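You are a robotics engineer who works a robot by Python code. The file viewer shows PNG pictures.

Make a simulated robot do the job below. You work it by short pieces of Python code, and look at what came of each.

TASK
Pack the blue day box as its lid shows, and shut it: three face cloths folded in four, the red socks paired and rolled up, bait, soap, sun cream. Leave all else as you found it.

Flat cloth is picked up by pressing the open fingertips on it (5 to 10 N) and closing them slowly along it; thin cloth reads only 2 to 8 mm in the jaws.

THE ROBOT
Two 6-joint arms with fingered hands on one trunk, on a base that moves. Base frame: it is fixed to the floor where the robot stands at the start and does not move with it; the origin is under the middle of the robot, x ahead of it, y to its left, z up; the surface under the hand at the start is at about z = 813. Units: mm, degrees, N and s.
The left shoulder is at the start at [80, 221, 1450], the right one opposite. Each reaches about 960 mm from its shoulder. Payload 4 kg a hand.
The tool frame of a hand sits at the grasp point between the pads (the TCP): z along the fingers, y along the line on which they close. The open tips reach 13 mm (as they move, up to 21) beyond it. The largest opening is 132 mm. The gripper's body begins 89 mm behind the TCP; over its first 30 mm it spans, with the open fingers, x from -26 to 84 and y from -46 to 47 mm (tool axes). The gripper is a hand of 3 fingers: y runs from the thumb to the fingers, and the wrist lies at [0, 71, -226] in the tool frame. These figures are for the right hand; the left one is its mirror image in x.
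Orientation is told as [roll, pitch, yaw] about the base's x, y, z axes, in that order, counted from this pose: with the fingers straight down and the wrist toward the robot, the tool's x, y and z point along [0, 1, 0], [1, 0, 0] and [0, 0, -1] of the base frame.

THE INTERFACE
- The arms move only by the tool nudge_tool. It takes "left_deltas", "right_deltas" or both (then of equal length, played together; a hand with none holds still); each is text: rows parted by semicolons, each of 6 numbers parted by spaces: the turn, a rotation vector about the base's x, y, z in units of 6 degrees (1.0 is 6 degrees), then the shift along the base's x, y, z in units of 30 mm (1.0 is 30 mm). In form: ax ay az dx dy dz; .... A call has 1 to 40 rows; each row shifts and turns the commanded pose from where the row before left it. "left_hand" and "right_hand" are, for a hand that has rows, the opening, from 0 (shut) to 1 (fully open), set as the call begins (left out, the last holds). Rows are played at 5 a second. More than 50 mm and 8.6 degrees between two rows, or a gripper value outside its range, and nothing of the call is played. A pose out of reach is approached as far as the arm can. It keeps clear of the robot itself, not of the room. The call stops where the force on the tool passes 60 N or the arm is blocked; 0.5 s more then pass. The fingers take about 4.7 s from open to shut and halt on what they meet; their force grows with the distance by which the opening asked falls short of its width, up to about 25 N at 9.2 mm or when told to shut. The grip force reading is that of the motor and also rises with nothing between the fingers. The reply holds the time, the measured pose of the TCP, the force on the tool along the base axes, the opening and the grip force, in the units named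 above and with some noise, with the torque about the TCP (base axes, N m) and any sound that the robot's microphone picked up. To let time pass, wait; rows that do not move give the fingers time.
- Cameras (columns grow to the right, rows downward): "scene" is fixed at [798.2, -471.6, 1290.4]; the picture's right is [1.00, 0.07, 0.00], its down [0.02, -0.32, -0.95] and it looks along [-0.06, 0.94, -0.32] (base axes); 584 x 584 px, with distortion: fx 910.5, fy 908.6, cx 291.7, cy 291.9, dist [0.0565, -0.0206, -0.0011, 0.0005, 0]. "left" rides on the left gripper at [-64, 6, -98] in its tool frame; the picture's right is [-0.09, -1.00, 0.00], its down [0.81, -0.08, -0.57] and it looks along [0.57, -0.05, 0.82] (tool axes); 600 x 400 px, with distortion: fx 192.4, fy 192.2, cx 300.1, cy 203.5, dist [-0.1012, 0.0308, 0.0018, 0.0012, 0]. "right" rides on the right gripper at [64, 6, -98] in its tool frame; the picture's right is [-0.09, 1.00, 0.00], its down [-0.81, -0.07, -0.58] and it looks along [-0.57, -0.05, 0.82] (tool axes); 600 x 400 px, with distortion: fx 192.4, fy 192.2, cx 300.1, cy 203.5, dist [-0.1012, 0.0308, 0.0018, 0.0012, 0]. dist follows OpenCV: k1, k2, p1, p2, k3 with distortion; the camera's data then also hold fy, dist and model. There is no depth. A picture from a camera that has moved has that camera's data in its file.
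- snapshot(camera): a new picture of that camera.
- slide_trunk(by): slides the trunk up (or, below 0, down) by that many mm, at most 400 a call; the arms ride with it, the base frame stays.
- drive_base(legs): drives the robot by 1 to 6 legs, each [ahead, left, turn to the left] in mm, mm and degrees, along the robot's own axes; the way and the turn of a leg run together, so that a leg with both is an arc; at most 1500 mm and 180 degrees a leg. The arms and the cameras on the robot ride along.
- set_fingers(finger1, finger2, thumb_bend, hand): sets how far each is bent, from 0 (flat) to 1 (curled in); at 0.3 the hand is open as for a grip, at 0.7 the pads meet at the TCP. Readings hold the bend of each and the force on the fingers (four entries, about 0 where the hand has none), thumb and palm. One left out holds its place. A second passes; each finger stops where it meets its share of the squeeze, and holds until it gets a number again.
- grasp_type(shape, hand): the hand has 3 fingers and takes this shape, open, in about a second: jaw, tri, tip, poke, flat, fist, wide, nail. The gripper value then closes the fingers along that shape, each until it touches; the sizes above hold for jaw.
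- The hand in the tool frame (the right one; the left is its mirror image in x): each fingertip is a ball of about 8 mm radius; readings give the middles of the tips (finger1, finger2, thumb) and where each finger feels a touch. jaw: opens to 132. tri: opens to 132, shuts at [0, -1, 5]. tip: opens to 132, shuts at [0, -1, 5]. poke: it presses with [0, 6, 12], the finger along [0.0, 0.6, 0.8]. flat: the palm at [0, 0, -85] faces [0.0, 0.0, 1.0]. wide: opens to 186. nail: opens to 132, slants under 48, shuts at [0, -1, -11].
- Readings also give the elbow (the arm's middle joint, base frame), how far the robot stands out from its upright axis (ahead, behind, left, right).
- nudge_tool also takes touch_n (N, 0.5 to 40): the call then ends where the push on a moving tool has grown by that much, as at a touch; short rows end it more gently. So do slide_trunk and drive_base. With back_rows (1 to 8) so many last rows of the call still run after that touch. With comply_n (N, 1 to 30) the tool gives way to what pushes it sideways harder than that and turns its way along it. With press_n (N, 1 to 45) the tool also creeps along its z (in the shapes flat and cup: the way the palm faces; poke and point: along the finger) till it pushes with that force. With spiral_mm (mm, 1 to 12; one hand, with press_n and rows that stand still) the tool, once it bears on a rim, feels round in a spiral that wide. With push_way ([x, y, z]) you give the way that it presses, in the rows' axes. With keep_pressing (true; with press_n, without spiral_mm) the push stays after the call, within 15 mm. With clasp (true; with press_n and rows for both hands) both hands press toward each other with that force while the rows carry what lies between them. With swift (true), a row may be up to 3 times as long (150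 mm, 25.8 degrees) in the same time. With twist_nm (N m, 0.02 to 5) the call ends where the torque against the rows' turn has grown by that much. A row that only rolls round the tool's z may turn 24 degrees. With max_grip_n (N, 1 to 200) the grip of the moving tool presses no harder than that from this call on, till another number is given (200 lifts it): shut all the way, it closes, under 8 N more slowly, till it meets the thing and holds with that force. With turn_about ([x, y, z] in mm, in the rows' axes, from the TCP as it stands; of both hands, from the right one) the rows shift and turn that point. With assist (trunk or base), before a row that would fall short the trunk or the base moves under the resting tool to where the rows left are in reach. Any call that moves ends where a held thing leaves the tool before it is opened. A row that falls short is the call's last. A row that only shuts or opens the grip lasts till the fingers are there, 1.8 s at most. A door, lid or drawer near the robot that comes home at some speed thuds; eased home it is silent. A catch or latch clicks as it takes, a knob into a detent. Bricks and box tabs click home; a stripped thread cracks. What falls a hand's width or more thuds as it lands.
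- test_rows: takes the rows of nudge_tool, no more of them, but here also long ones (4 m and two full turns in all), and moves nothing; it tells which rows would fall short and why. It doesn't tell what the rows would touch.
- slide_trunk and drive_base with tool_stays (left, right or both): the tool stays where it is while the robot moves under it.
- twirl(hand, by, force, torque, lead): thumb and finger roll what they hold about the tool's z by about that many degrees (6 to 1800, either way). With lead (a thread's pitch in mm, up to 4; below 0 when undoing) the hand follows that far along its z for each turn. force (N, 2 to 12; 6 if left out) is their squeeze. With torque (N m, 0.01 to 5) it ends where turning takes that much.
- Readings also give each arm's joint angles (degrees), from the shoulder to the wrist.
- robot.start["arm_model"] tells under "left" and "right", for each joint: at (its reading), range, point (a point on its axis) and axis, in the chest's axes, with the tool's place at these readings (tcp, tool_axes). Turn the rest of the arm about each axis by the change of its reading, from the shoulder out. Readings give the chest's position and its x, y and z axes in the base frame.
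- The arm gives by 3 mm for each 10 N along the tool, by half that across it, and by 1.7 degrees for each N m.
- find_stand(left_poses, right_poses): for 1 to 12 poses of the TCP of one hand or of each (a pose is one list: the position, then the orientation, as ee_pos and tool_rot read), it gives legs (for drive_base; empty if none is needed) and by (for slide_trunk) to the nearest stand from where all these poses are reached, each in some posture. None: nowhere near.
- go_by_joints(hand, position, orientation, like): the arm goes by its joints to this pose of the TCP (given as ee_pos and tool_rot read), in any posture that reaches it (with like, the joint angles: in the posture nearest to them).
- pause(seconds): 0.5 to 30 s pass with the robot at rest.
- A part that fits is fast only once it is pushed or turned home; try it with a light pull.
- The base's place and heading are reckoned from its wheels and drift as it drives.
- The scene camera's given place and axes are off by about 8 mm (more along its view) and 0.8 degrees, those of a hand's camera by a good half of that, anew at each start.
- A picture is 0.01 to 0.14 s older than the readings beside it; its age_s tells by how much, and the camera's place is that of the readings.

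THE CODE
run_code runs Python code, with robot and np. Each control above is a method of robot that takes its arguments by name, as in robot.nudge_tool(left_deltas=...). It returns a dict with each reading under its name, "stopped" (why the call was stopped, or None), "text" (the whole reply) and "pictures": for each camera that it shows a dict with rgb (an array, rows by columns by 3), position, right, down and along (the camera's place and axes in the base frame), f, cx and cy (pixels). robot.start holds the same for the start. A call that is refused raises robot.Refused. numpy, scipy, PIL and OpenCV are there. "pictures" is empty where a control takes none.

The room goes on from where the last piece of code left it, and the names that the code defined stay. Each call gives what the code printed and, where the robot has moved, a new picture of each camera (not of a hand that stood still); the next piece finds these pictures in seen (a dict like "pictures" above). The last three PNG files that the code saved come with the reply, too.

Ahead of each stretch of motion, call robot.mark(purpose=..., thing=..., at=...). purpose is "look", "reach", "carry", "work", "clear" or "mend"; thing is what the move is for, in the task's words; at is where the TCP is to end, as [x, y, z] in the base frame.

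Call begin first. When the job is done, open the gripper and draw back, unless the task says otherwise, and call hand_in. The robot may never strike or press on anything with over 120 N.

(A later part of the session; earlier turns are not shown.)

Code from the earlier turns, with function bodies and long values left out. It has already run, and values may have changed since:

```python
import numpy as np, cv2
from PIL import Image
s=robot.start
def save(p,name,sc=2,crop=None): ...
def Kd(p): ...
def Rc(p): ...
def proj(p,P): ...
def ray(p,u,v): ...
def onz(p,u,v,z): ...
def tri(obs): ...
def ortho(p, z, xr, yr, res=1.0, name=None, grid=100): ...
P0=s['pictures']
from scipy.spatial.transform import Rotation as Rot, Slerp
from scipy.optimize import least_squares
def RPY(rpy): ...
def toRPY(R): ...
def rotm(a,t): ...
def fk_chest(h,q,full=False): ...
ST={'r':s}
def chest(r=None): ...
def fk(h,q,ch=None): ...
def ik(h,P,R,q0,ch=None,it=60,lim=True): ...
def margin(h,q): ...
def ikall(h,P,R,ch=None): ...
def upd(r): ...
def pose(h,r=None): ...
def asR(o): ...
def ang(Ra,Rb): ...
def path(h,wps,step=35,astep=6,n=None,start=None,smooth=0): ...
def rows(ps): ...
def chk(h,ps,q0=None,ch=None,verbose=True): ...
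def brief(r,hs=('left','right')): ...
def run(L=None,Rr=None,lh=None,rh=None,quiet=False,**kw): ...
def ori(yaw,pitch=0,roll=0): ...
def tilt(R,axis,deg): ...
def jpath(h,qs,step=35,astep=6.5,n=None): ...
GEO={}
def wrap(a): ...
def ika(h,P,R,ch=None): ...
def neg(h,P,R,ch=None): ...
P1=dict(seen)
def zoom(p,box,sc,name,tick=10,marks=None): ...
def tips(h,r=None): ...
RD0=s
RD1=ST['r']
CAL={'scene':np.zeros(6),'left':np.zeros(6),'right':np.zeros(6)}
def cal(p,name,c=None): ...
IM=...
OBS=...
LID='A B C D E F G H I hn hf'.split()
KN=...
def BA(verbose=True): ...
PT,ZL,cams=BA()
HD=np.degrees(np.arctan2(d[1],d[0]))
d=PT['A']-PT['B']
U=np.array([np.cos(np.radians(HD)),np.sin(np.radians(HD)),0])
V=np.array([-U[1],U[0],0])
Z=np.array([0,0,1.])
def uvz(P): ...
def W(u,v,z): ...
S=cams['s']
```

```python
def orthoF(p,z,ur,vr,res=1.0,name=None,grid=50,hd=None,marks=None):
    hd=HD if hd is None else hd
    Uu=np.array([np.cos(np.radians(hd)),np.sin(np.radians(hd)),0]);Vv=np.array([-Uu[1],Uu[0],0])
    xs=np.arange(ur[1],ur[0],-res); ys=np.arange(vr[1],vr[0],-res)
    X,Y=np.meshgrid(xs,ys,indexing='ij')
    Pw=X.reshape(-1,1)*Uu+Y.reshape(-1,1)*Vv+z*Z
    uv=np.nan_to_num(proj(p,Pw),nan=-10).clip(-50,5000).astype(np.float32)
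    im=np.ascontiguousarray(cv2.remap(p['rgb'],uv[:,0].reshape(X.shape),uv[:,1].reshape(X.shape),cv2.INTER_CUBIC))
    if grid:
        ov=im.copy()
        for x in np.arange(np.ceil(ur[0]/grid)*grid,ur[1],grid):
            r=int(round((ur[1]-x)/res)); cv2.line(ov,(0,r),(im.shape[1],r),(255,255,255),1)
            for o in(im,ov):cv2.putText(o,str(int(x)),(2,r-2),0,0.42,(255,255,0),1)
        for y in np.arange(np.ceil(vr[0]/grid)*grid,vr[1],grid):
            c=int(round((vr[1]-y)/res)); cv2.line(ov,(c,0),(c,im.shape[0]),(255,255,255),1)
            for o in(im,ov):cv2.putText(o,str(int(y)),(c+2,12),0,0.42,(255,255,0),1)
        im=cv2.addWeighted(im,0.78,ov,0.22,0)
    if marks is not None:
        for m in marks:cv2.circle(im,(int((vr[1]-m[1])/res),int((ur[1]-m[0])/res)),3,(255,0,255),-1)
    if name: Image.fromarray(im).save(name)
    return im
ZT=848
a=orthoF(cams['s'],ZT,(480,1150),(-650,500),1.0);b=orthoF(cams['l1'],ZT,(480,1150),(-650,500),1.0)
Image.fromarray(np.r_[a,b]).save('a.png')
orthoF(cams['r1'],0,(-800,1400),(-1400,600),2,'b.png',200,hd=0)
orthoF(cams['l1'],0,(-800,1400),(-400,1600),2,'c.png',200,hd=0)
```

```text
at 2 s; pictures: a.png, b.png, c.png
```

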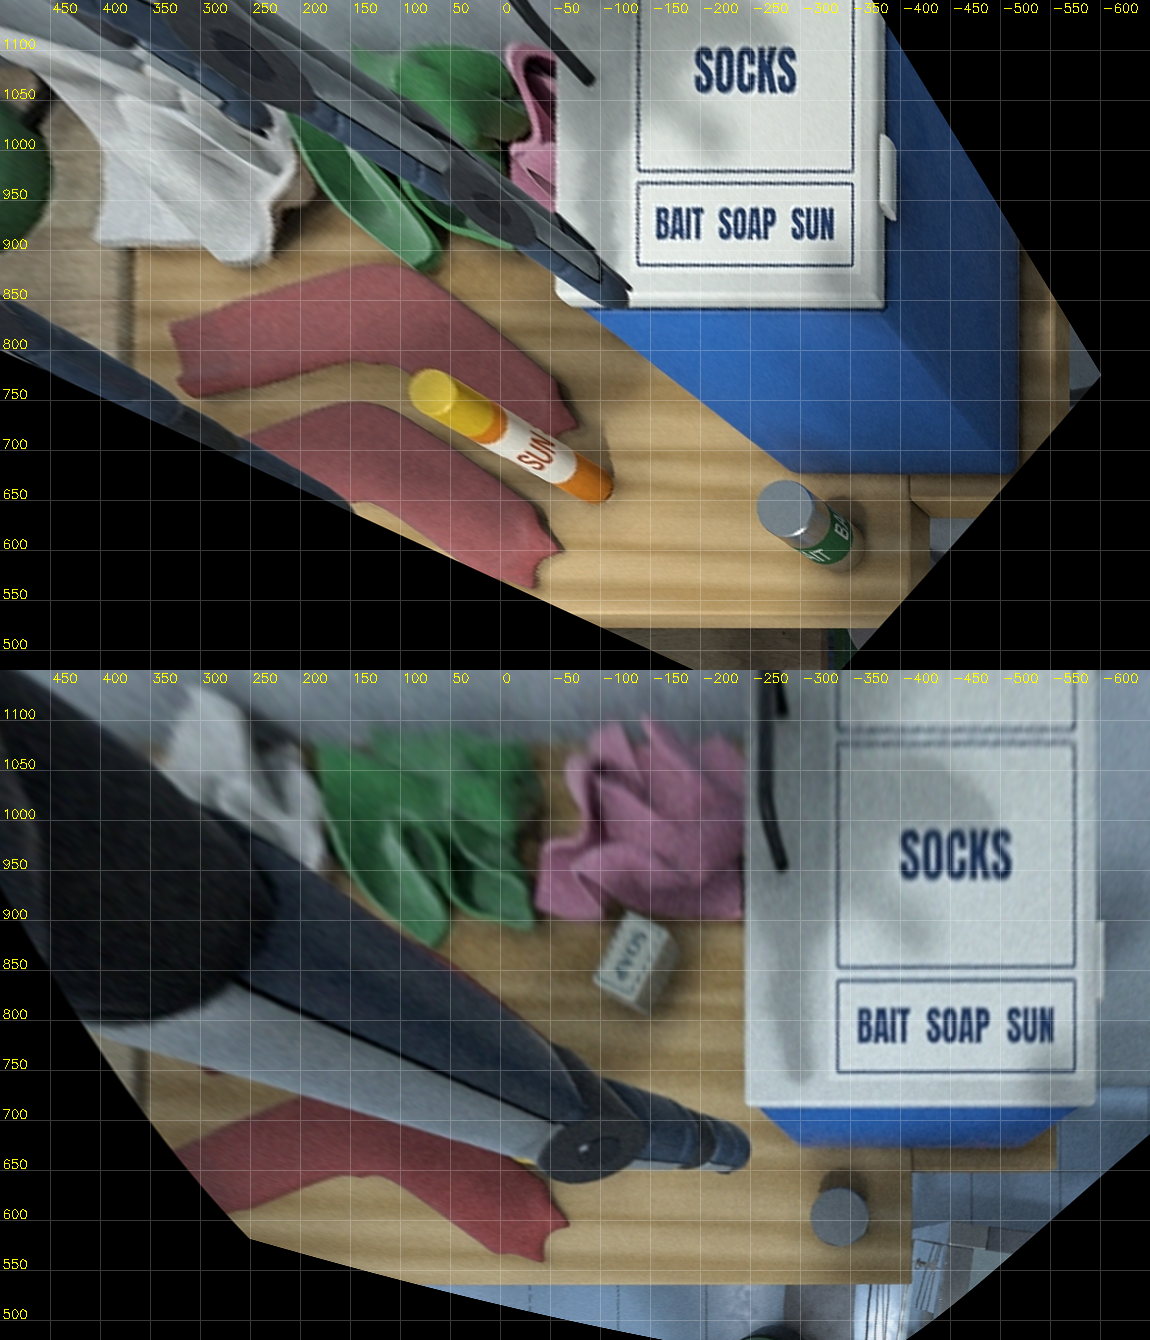

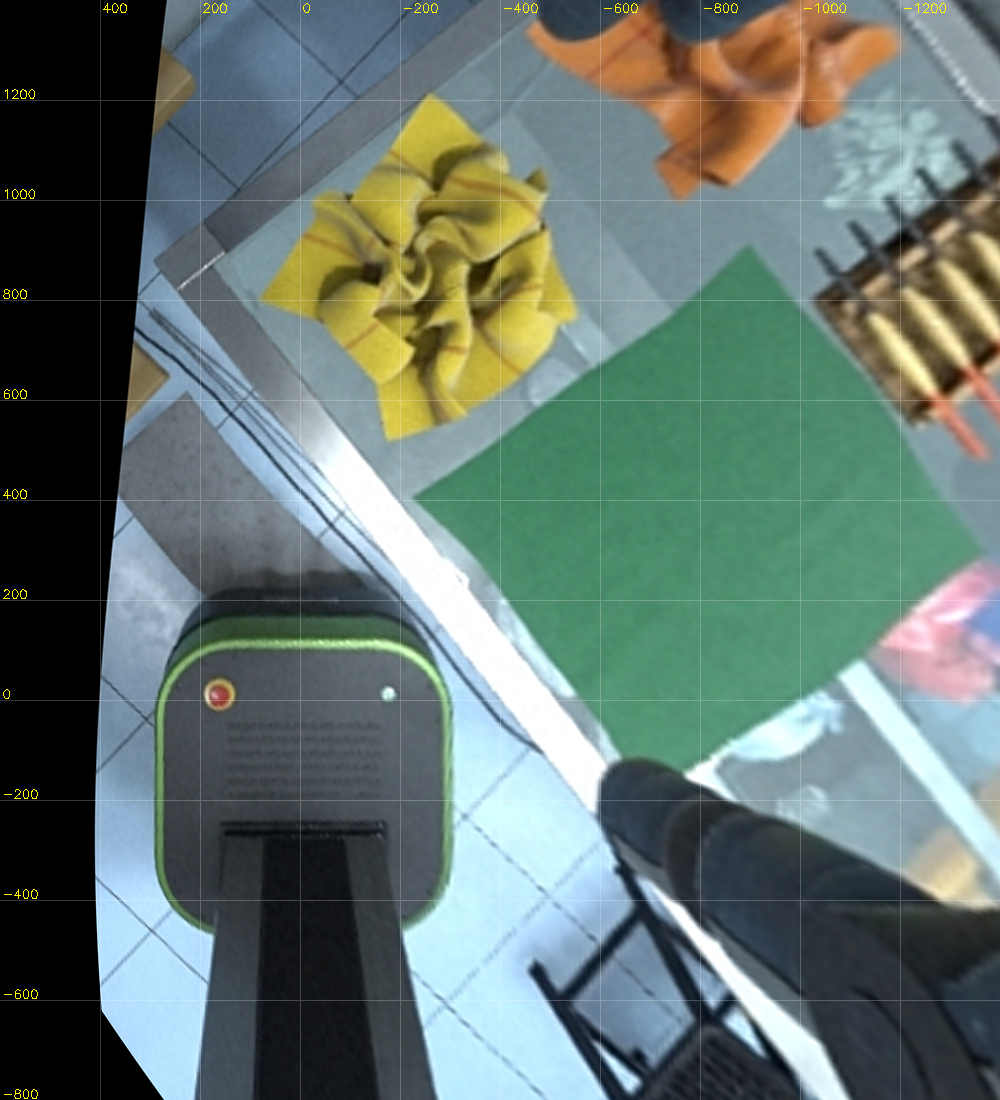

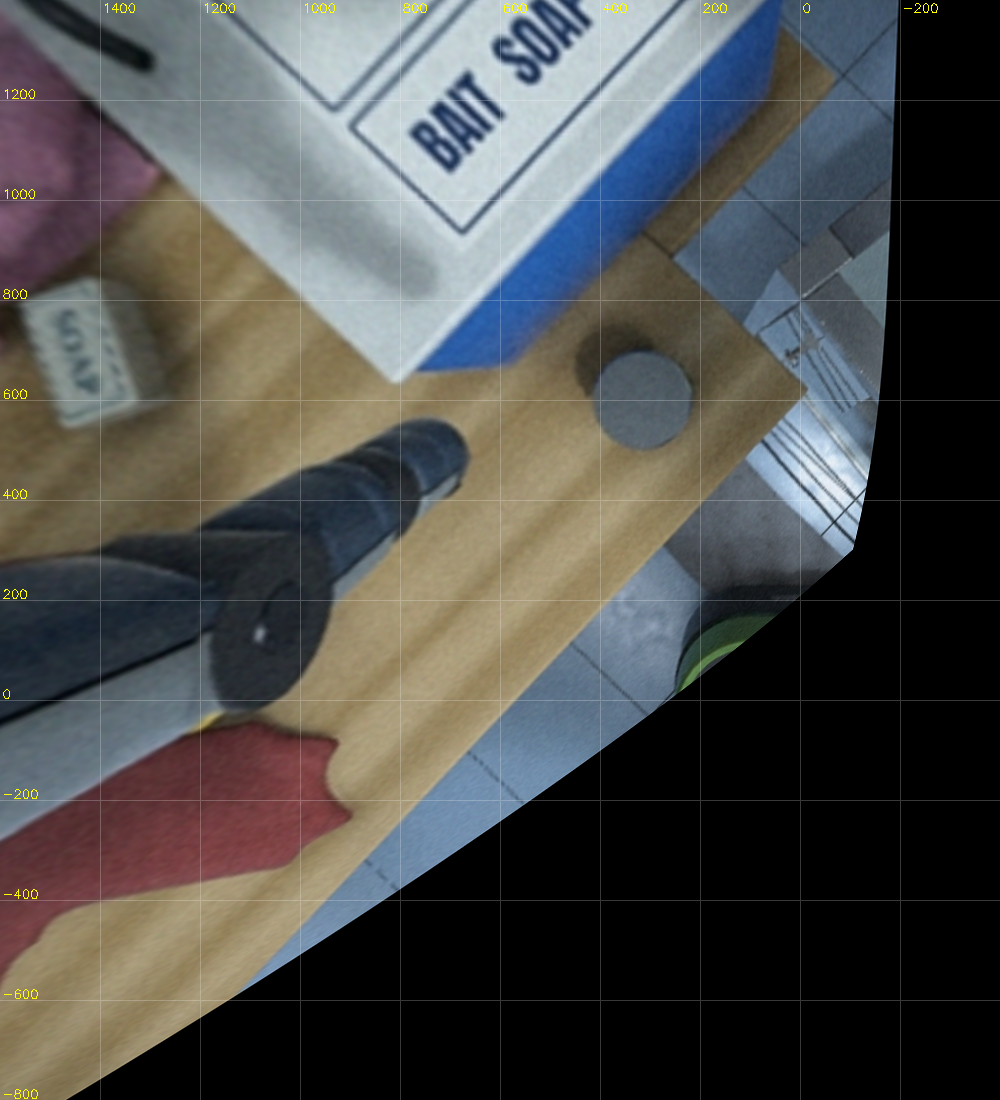

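```python
def chest_at(u,v,hd,z):
    C=rotm(Z,hd)@np.array(s['chest axes']).T
    return W(u,v,0)+rotm(Z,hd)@np.array([5.7,0.9,0])+z*Z,C
HV,HZ,HU=-526.,968.,874.
def lidpose(th,lean,tl,fam=-1,u=HU,dr=0,dn=0):
    # bar offset in the lid's frame: 206 along, 36 above the hinge
    Rl=rotm(U,th);P=W(u,HV,HZ)+Rl@((206+dr)*V+(36+dn)*Z)
    R=rotm(U,lean)@rotm(-V,tl)@ori(HD+fam*90)
    return P,R
print(lidpose(100,70,30),lidpose(0,0,30)[1][:,2]@U)
def reachm(h,P,R,ch):
    c,C=ch;g=GEO[h];Wp=C.T@(P+R@g['wt']-c);return 721-np.linalg.norm(Wp-g['sh'])
for fam in(-1,1):
  for hd in(38,50,60):
    for z in(1579,1480,1400):
      for tl in(20,35):
        ch=chest_at(240,-100,hd,z);ms=[];rm=[]
        for th in(0,30,60,90,110):
            P,R=lidpose(th,max(0,th-25),tl,fam);q=neg('right',P,R,ch);ms.append(-99 if q is None else round(margin('right',q)));rm.append(round(reachm('right',P,R,ch)))
        print(fam,hd,z,tl,ms,rm)
```

```text
(array([1034.8,  223.1, 1164.6]), array([[ 0.9,  0.2, -0.2],
       [ 0.3, -0.2,  0.9],
       [ 0.2, -0.9, -0.3]])) 0.49999999999999994
-1 38 1579 20 [34, 20, 9, -99, -99] [92, 129, 64, -60, -151]
-1 38 1579 35 [45, 30, 18, -99, -99] [116, 160, 100, -19, -107]
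-1 38 1480 20 [22, 10, 7, -99, -99] [143, 168, 100, -17, -100]
-1 38 1480 35 [34, 21, 16, 10, -99] [175, 206, 142, 29, -53]
-1 38 1400 20 [14, 3, 6, 0, -99] [175, 187, 118, 9, -66]
-1 38 1400 35 [25, 13, 16, 15, -99] [213, 232, 166, 58, -16]
-1 50 1579 20 [30, 15, 5, -99, -99] [127, 166, 92, -40, -134]
-1 50 1579 35 [42, 26, 14, 0, -99] [149, 194, 127, 0, -91]
-1 50 1480 20 [19, 6, 3, -6, -99] [182, 207, 130, 5, -82]
-1 50 1480 35 [30, 17, 12, 8, -99] [211, 244, 171, 49, -36]
-1 50 1400 20 [10, -1, 2, -1, -99] [217, 228, 149, 32, -47]
-1 50 1400 35 [21, 9, 12, 12, 2] [252, 271, 195, 80, 2]
-1 60 1579 20 [27, 12, 1, -99, -99] [152, 190, 108, -31, -127]
-1 60 1579 35 [38, 22, 9, -2, -99] [171, 216, 141, 8, -85]
-1 60 1480 20 [15, 2, -1, -8, -99] [210, 233, 146, 14, -75]
-1 60 1480 35 [27, 13, 9, 4, -99] [237, 268, 186, 57, -30]
-1 60 1400 20 [6, -4, -1, -3, -99] [246, 256, 167, 42, -40]
-1 60 1400 35 [18, 6, 9, 9, 2] [280, 297, 211, 88, 7]
1 38 1579 20 [33, 24, 17, 22, -99] [89, 148, 141, 29, -74]
1 38 1579 35 [43, 36, 27, 25, -99] [114, 180, 183, 76, -25]
1 38 1480 20 [21, 12, 4, 8, -99] [141, 186, 168, 58, -37]
1 38 1480 35 [32, 23, 13, 13, 20] [172, 225, 216, 110, 15]
1 38 1400 20 [13, 4, -6, 0, -99] [172, 204, 177, 72, -15]
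1 38 1400 35 [23, 14, 2, 4, 11] [210, 250, 230, 127, 39]
1 50 1579 20 [31, 22, 14, 15, -99] [128, 190, 177, 54, -54]
1 50 1579 35 [42, 35, 25, 20, -99] [150, 220, 217, 100, -7]
1 50 1480 20 [19, 10, 0, 3, -99] [183, 230, 205, 84, -16]
1 50 1480 35 [31, 22, 9, 8, 13] [213, 269, 253, 135, 34]
1 50 1400 20 [10, 1, -10, -6, 6] [218, 250, 215, 99, 6]
1 50 1400 35 [22, 12, -2, 0, 5] [254, 296, 267, 152, 58]
1 60 1579 20 [31, 22, 12, 12, -99] [158, 220, 199, 66, -47]
1 60 1579 35 [43, 36, 23, 17, -99] [177, 248, 238, 110, -1]
1 60 1480 20 [19, 9, -3, -1, -99] [216, 264, 229, 97, -8]
1 60 1480 35 [32, 22, 8, 5, 10] [244, 301, 275, 146, 41]
1 60 1400 20 [10, -1, -13, -9, 1] [253, 286, 239, 112, 14]
1 60 1400 35 [22, 11, -4, -3, 2] [288, 330, 291, 164, 65]
at 2 s; pictures: none, as the robot has not moved
```

```python
SA=(245,-100,50)
for z in(1480,1450):
  ch=chest_at(*SA,z)
  for th in(0,30,60,90,100,110,115):
    P,R=lidpose(th,max(0,th-25),42,-1,u=856);print(z,th,neg('right',P,R,ch),round(reachm('right',P,R,ch)))
def Qori(h,hd,tl=0,dy=0,lean=0):
    f=np.array([np.cos(np.radians(hd)),np.sin(np.radians(hd)),0]);l=np.cross(Z,f)
    return rotm(f,lean)@rotm(-l,tl)@ori(hd+(90 if h=='left' else -90)+dy)
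qR=neg('right',np.array([524,-252,1190.]),Qori('right',-3.5,42));qL=neg('left',np.array([490,290,1190.]),Qori('left',0,42))
print(qR,qL)
mR=(np.array(ST['r']['right_joint angles'])+qR)/2;mR[5]=-108
mL=(np.array(ST['r']['left_joint angles'])+qL)/2;mL[5]=-108
Rr=jpath('right',[mR,qR],n=16);L=jpath('left',[mL,qL],n=16)
for a,b in zip(L[::2],Rr[::2]):print(a[0],toRPY(a[1]),b[0],toRPY(b[1]))
print(robot.test_rows(left_deltas=rows(L),right_deltas=rows(Rr))['text'])
```

```text
1480 0 [ 15.   -0.2   0.  107.7  48.2 -79.3  65.7] 236
1480 30 [ 23.6   6.7   0.  115.6  55.7 -93.9  74.8] 274
1480 60 [ 42.   17.5   0.  100.4  88.5 -99.2  84. ] 203
1480 90 [  52.8   29.8    0.    67.6  112.4 -102.5   85.2] 83
1480 100 [  54.9   35.8    0.    50.5  118.3 -105.7   83. ] 40
1480 110 None -2
1480 115 None -22
1450 0 [ 15.    0.9   0.  111.6  47.6 -82.7  69.5] 254
1450 30 [ 23.7   8.9   0.  118.4  56.1 -96.7  79. ] 288
1450 60 [ 42.   19.4   0.  103.1  89.3 -99.3  88.6] 215
1450 90 [  52.8   30.1    0.    72.   113.4 -100.7   89.7] 96
1450 100 [  54.9   35.     0.    57.   119.6 -103.    88.1] 54
1450 110 [  56.4   43.     0.    34.8  124.4 -108.    83.7] 14
1450 115 None -5
[ 17.7  -6.4   0.  129.4  48.5 -91.5  75.8] [  28.3   -7.7    0.   130.8   55.4 -100.8   68.4]
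[ 728.2  221.1 1116.4] [ -0.1 -28.5   0. ] [ 667.2  -30.5 1114.5] [-0.1  0.2  0.1]
[ 714.4  243.6 1111. ] [ -6.1 -31.9  12.7] [ 690.8  -62.9 1088.4] [  2.3  -5.4 -11.3]
[ 695.3  264.1 1109.3] [-13.4 -33.1  26.4] [ 700.6 -100.1 1070.5] [  6.   -9.7 -23.3]
[ 671.4  281.6 1111.4] [-20.9 -32.1  40. ] [ 695.2 -138.7 1062. ] [ 10.8 -12.4 -35.8]
[ 642.9  295.  1117.3] [-27.9 -29.   52.9] [ 675.6 -175.3 1064.3] [ 16.5 -13.4 -48.6]
[ 610.2  303.4 1127.3] [-33.7 -23.9  64.5] [ 653.8 -204.1 1078. ] [ 23.4 -13.3 -61.1]
[ 574.   306.  1141.7] [-37.9 -17.2  74.5] [ 620.8 -227.9 1103. ] [ 30.3 -10.9 -73.2]
[ 535.1  301.8 1161.3] [-40.7  -9.1  82.9] [ 577.3 -244.4 1140.2] [ 36.7  -6.2 -84.3]
[ 494.2  290.  1186.9] [-42.  -0.  90.] [ 527.9 -251.2 1187.4] [ 42.   -0.  -93.5]
every row is in reach
left fingertips at the last pose, as now bent (base frame): [[505.0, 364.0, 1194.0], [487.0, 364.0, 1178.0], [496.0, 215.0, 1186.0]]
right fingertips at the last pose, as now bent (base frame): [[532.0, -327.0, 1195.0], [514.0, -326.0, 1179.0], [532.0, -177.0, 1187.0]]
at 2 s; pictures: scene
```

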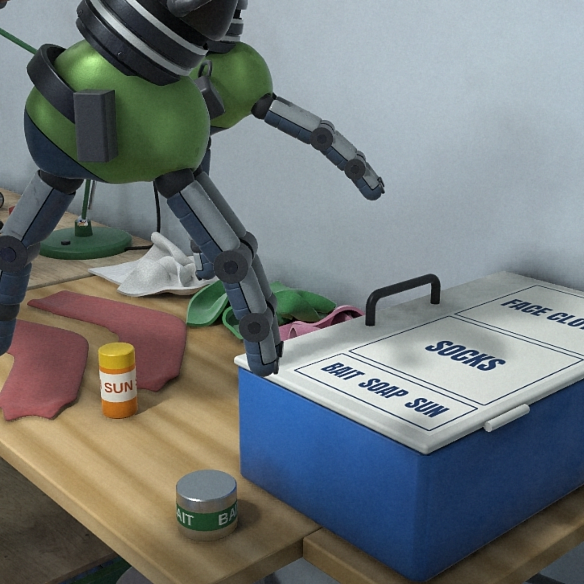

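```python
robot.mark(purpose="reach",thing="lid handle of the blue day box",at=[528,-251,1187])
r=run(L,Rr);RD2=r;P2=r['pictures']
save(P2['right'],'a.png',2.3);save(P2['left'],'b.png',2.3)
```

```text
t 6.4 stopped: None
left pos [492.2, 289.4, 1189.6] rot [-41.9, -0.2, 89.9] F [1.5, 0.6, 3.2] gap 132.0 grip 0.0 q [28.1, -7.7, 0.0, 130.8, 55.2, -100.8, 68.4]
right pos [523.9, -252.7, 1190.8] rot [42.0, -0.2, -93.8] F [-1.0, -0.6, -0.4] gap 132.0 grip 0.0 q [17.7, -6.6, 0.0, 129.9, 48.2, -91.5, 75.8]
Traceback (most recent call last):
  File "code16", line 4, in <module>
    save(P2['right'],'a.png',2.3);save(P2['left'],'b.png',2.3)
         ~~^^^^^^^^^
KeyError: 'right'
at 6 s; pictures: scene, right, left
```

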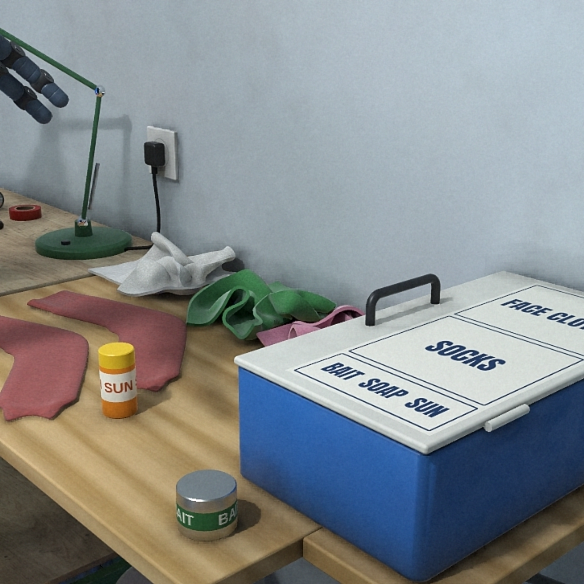

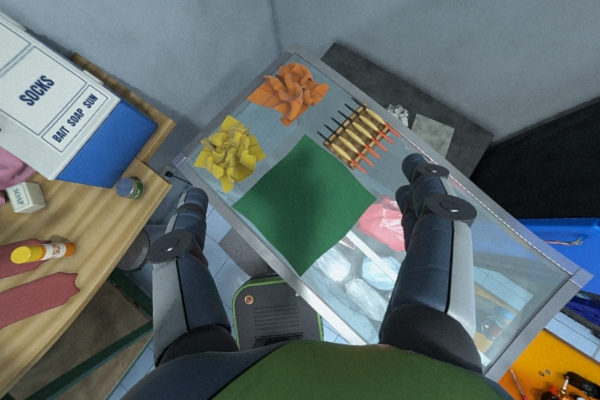

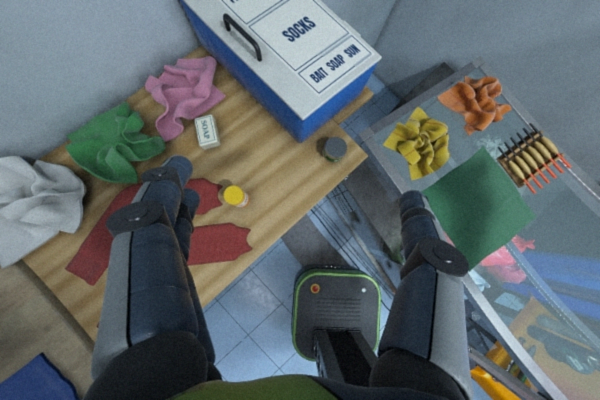

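```python
P2=dict(seen)
save(P2['right'],'a.png',2.5);save(P2['left'],'b.png',2.5)
def snap(c):
    r=robot.snapshot(camera=c);return cal(r['pictures'][c],c)
orthoF(cal(P2['left'],'left'),ZT,(300,1150),(-650,800),1.0,'c.png')
```

```text
at 6 s; pictures: a.png, b.png, c.png
```

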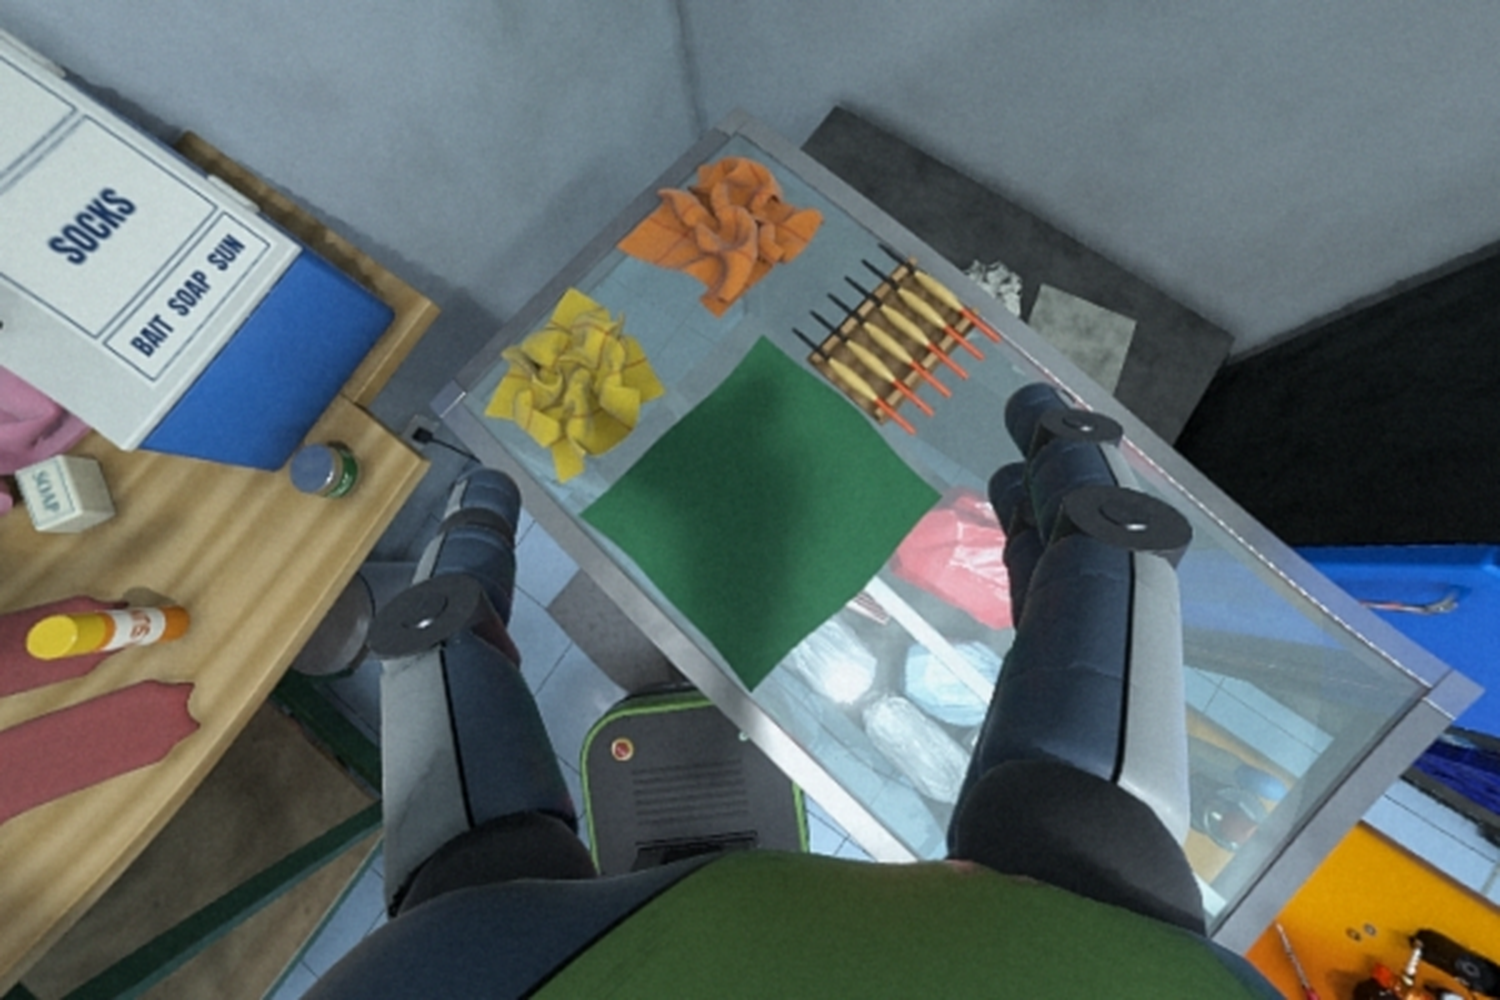

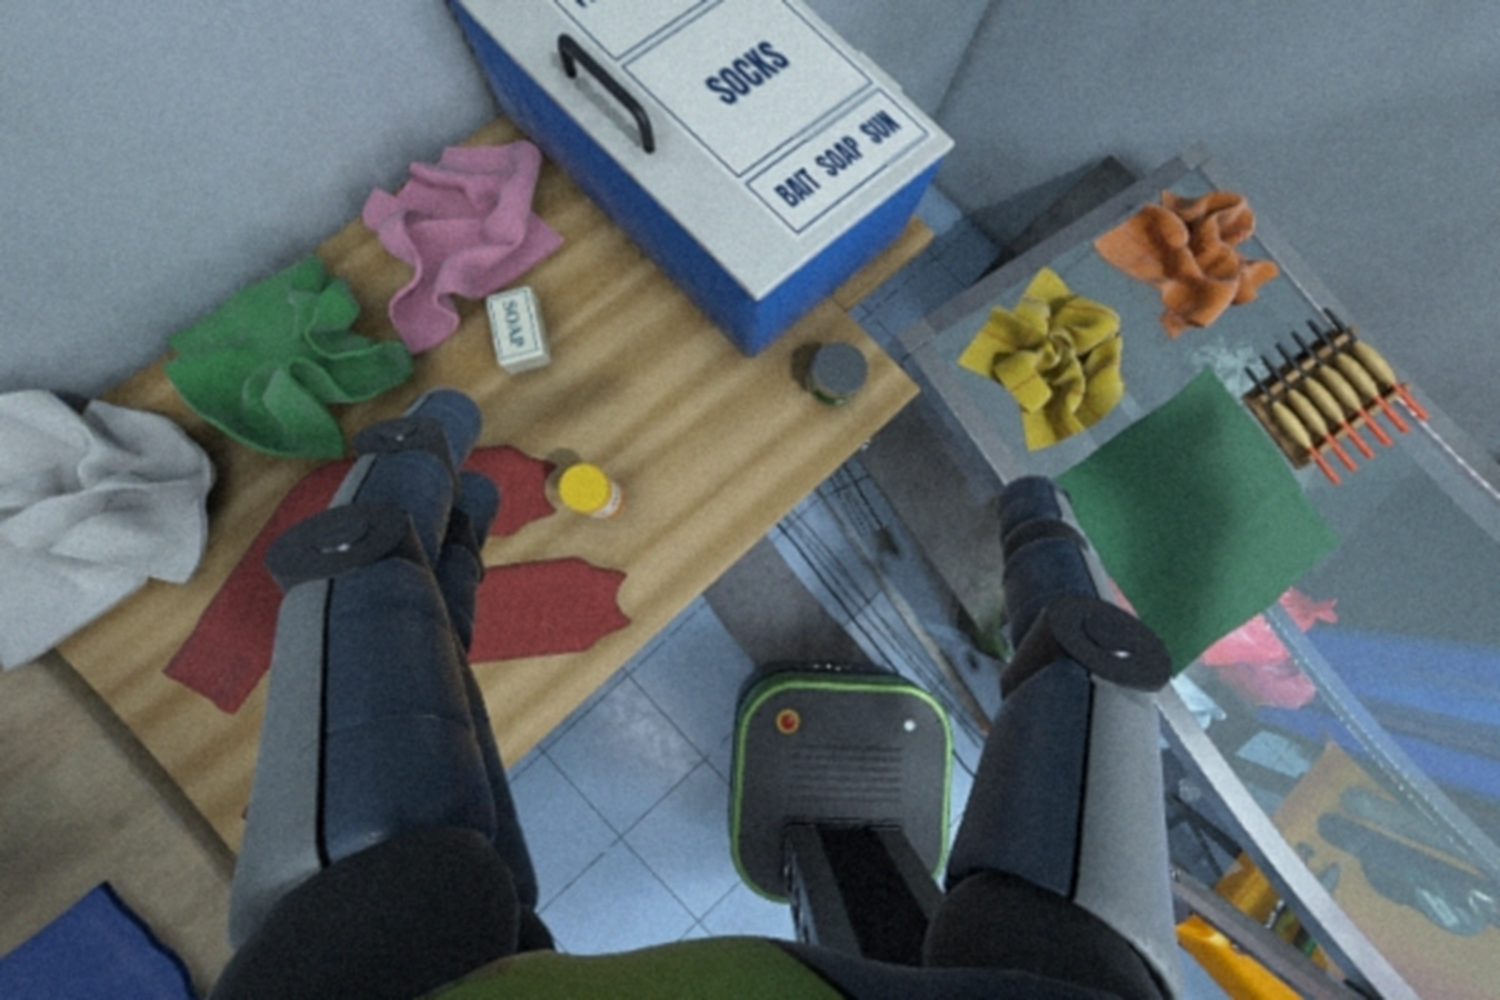

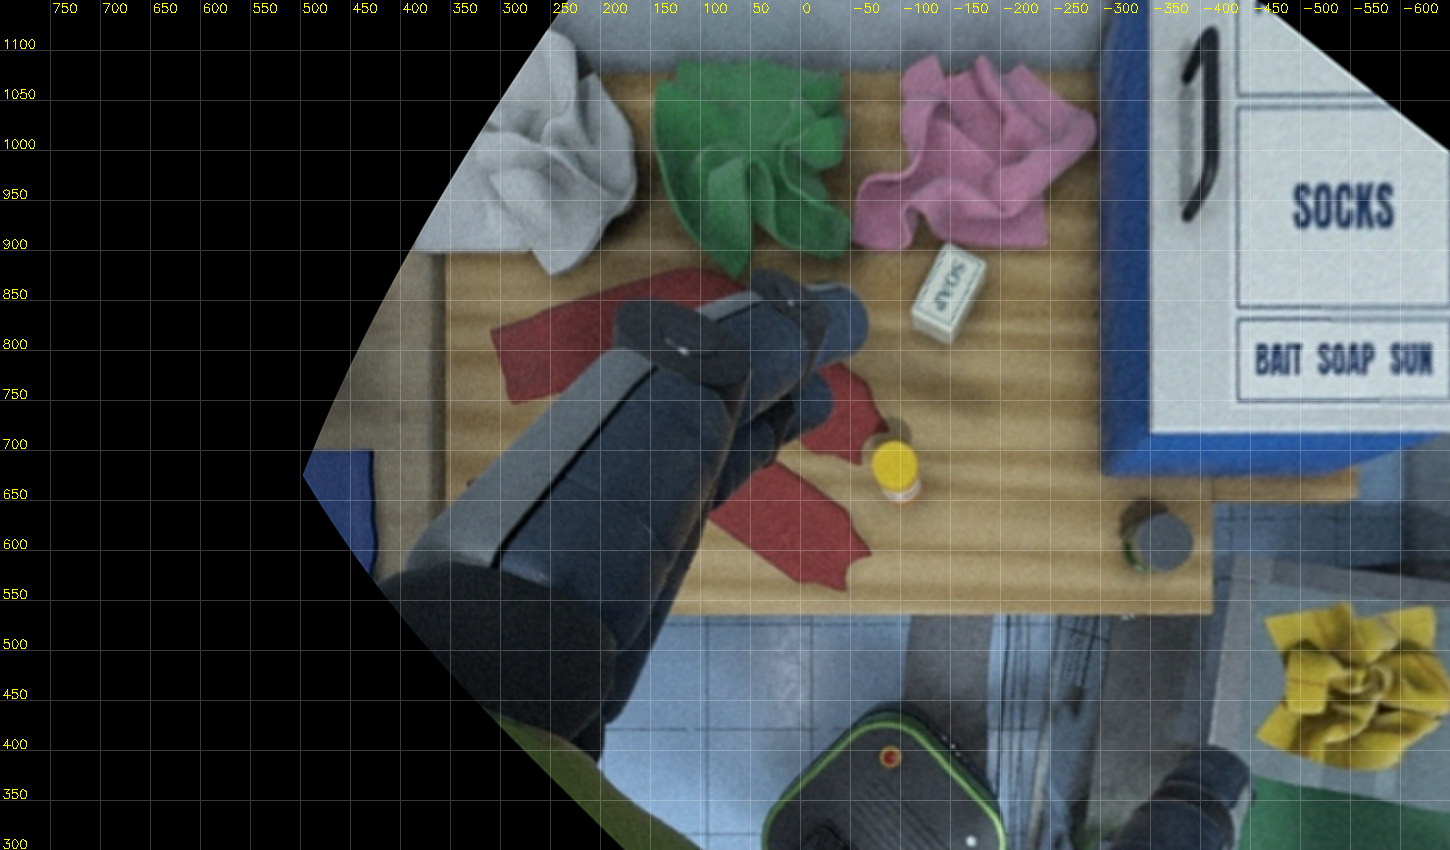

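```python
zoom(P2['left'],(200,0,400,180),6,'a.png',10)
zoom(P2['right'],(0,20,200,220),6,'b.png',10)
zoom(P2['right'],(170,30,420,290),5,'c.png',10)
```

```text
at 6 s; pictures: a.png, b.png, c.png
```

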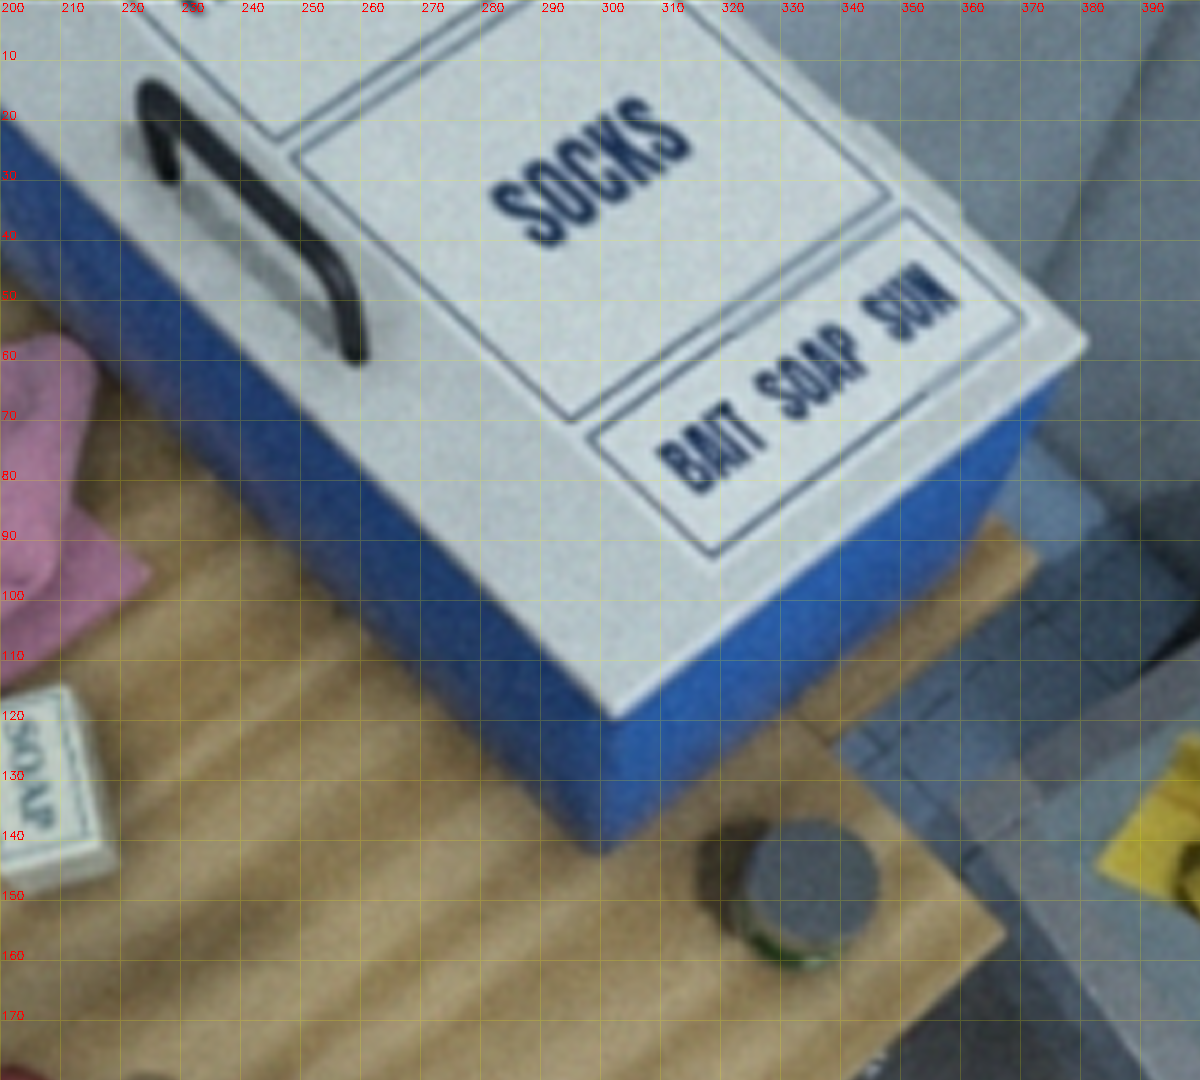

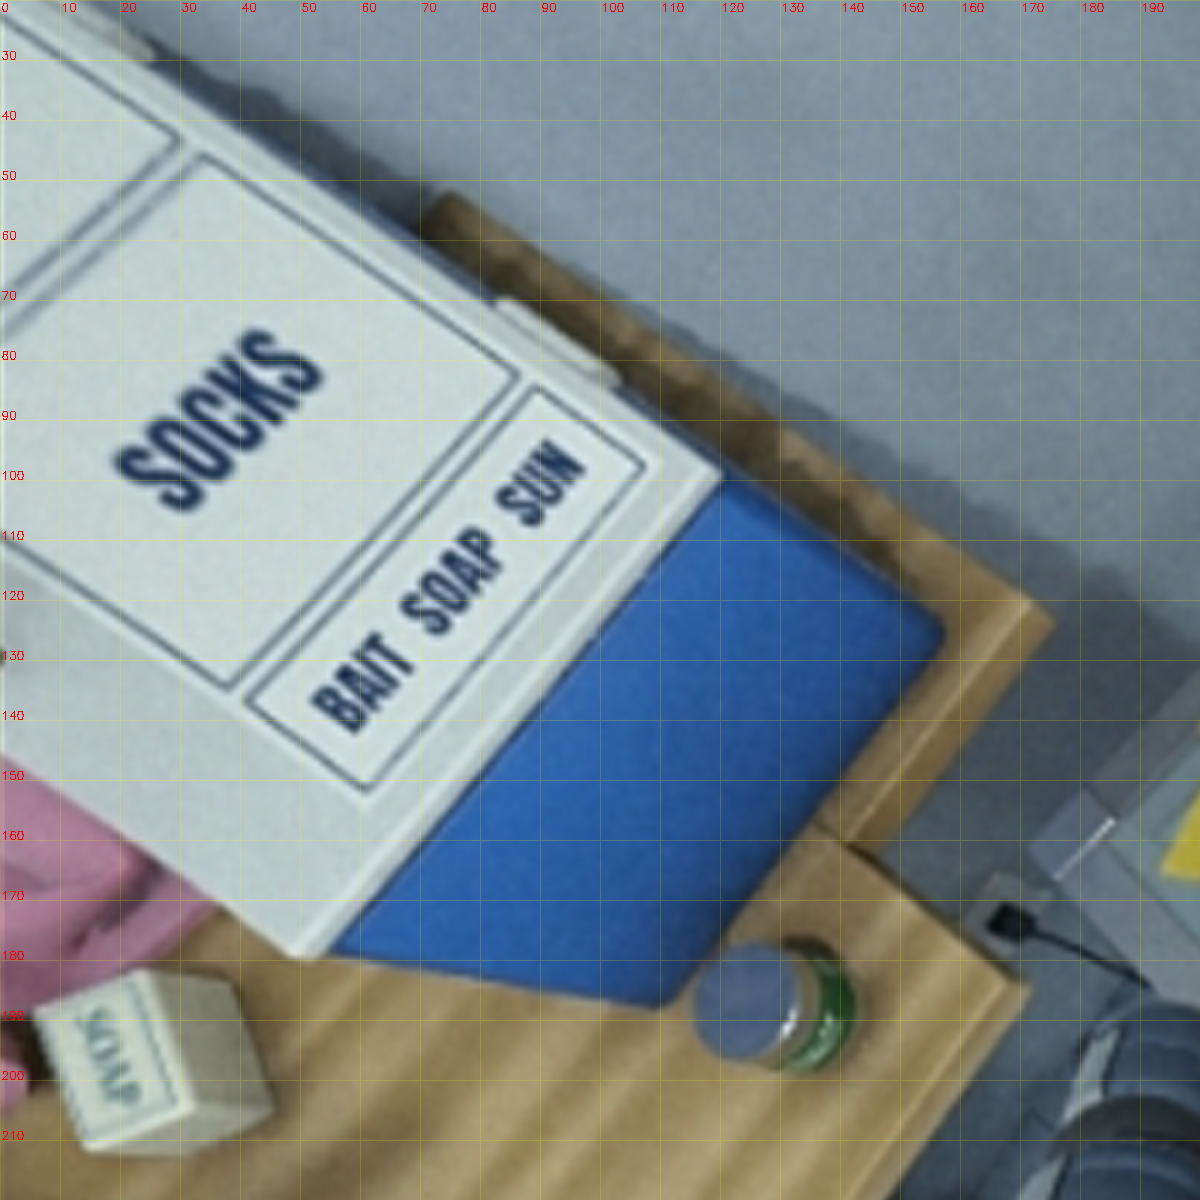

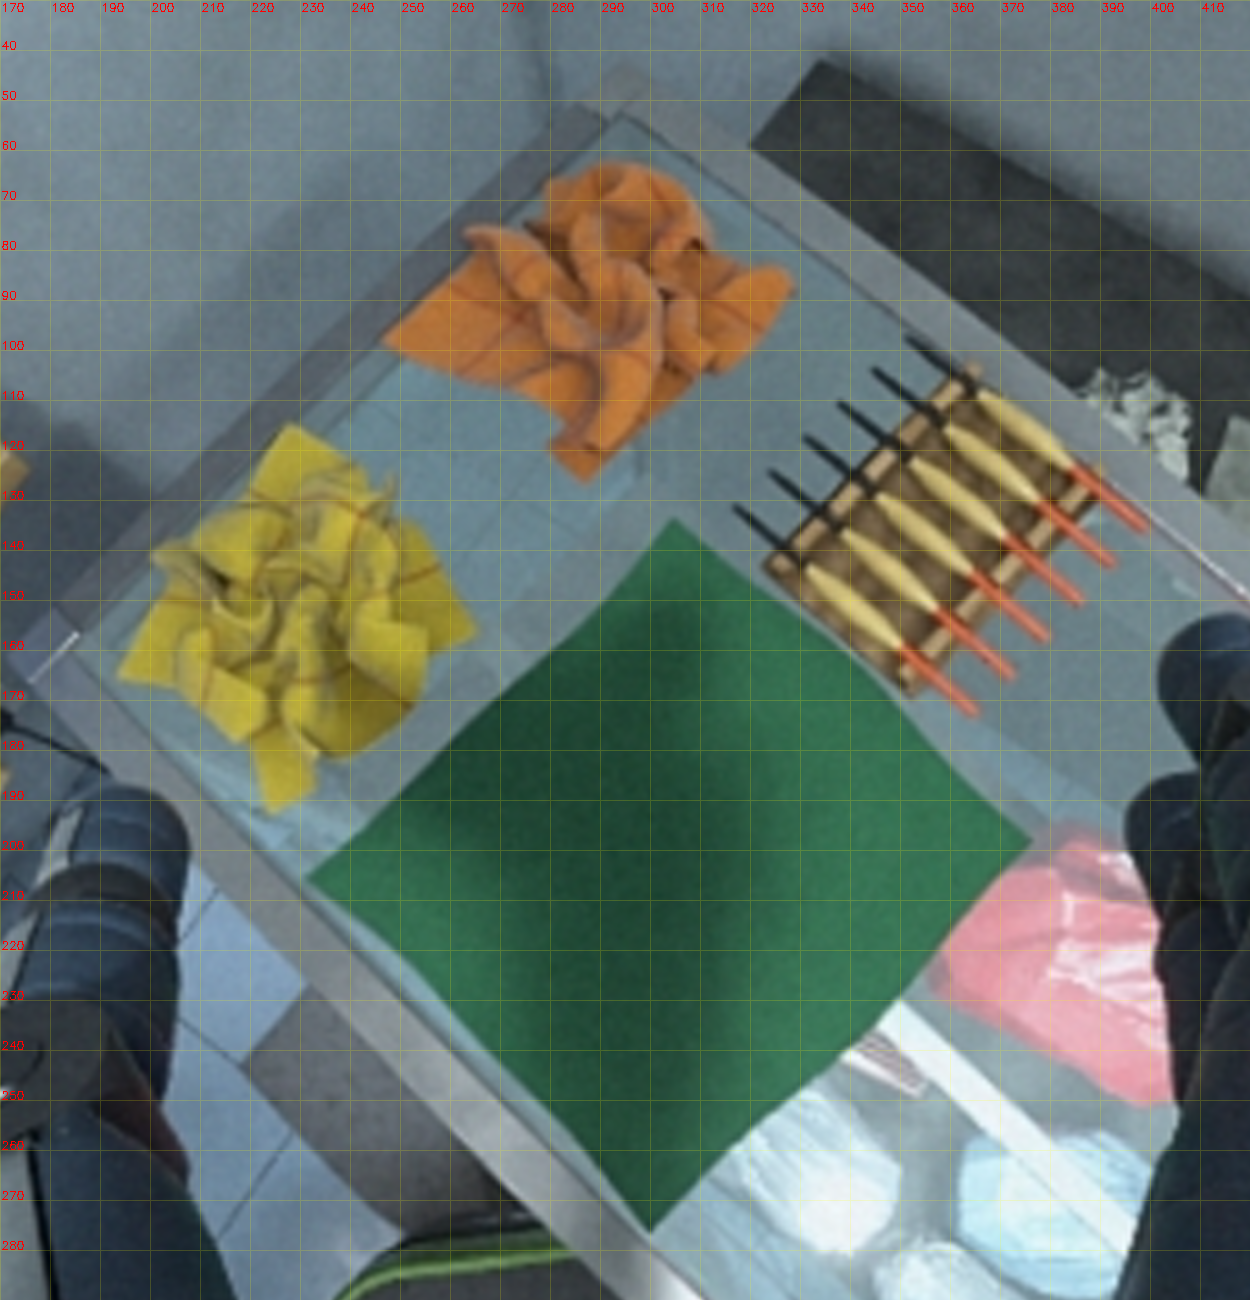

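```python
zoom(P2['left'],(370,50,580,290),5,'a.png',10)
zoom(P2['left'],(50,100,270,300),6,'b.png',10)
zoom(P2['scene'],(0,270,260,450),5,'c.png',10)
```

```text
at 6 s; pictures: a.png, b.png, c.png
```

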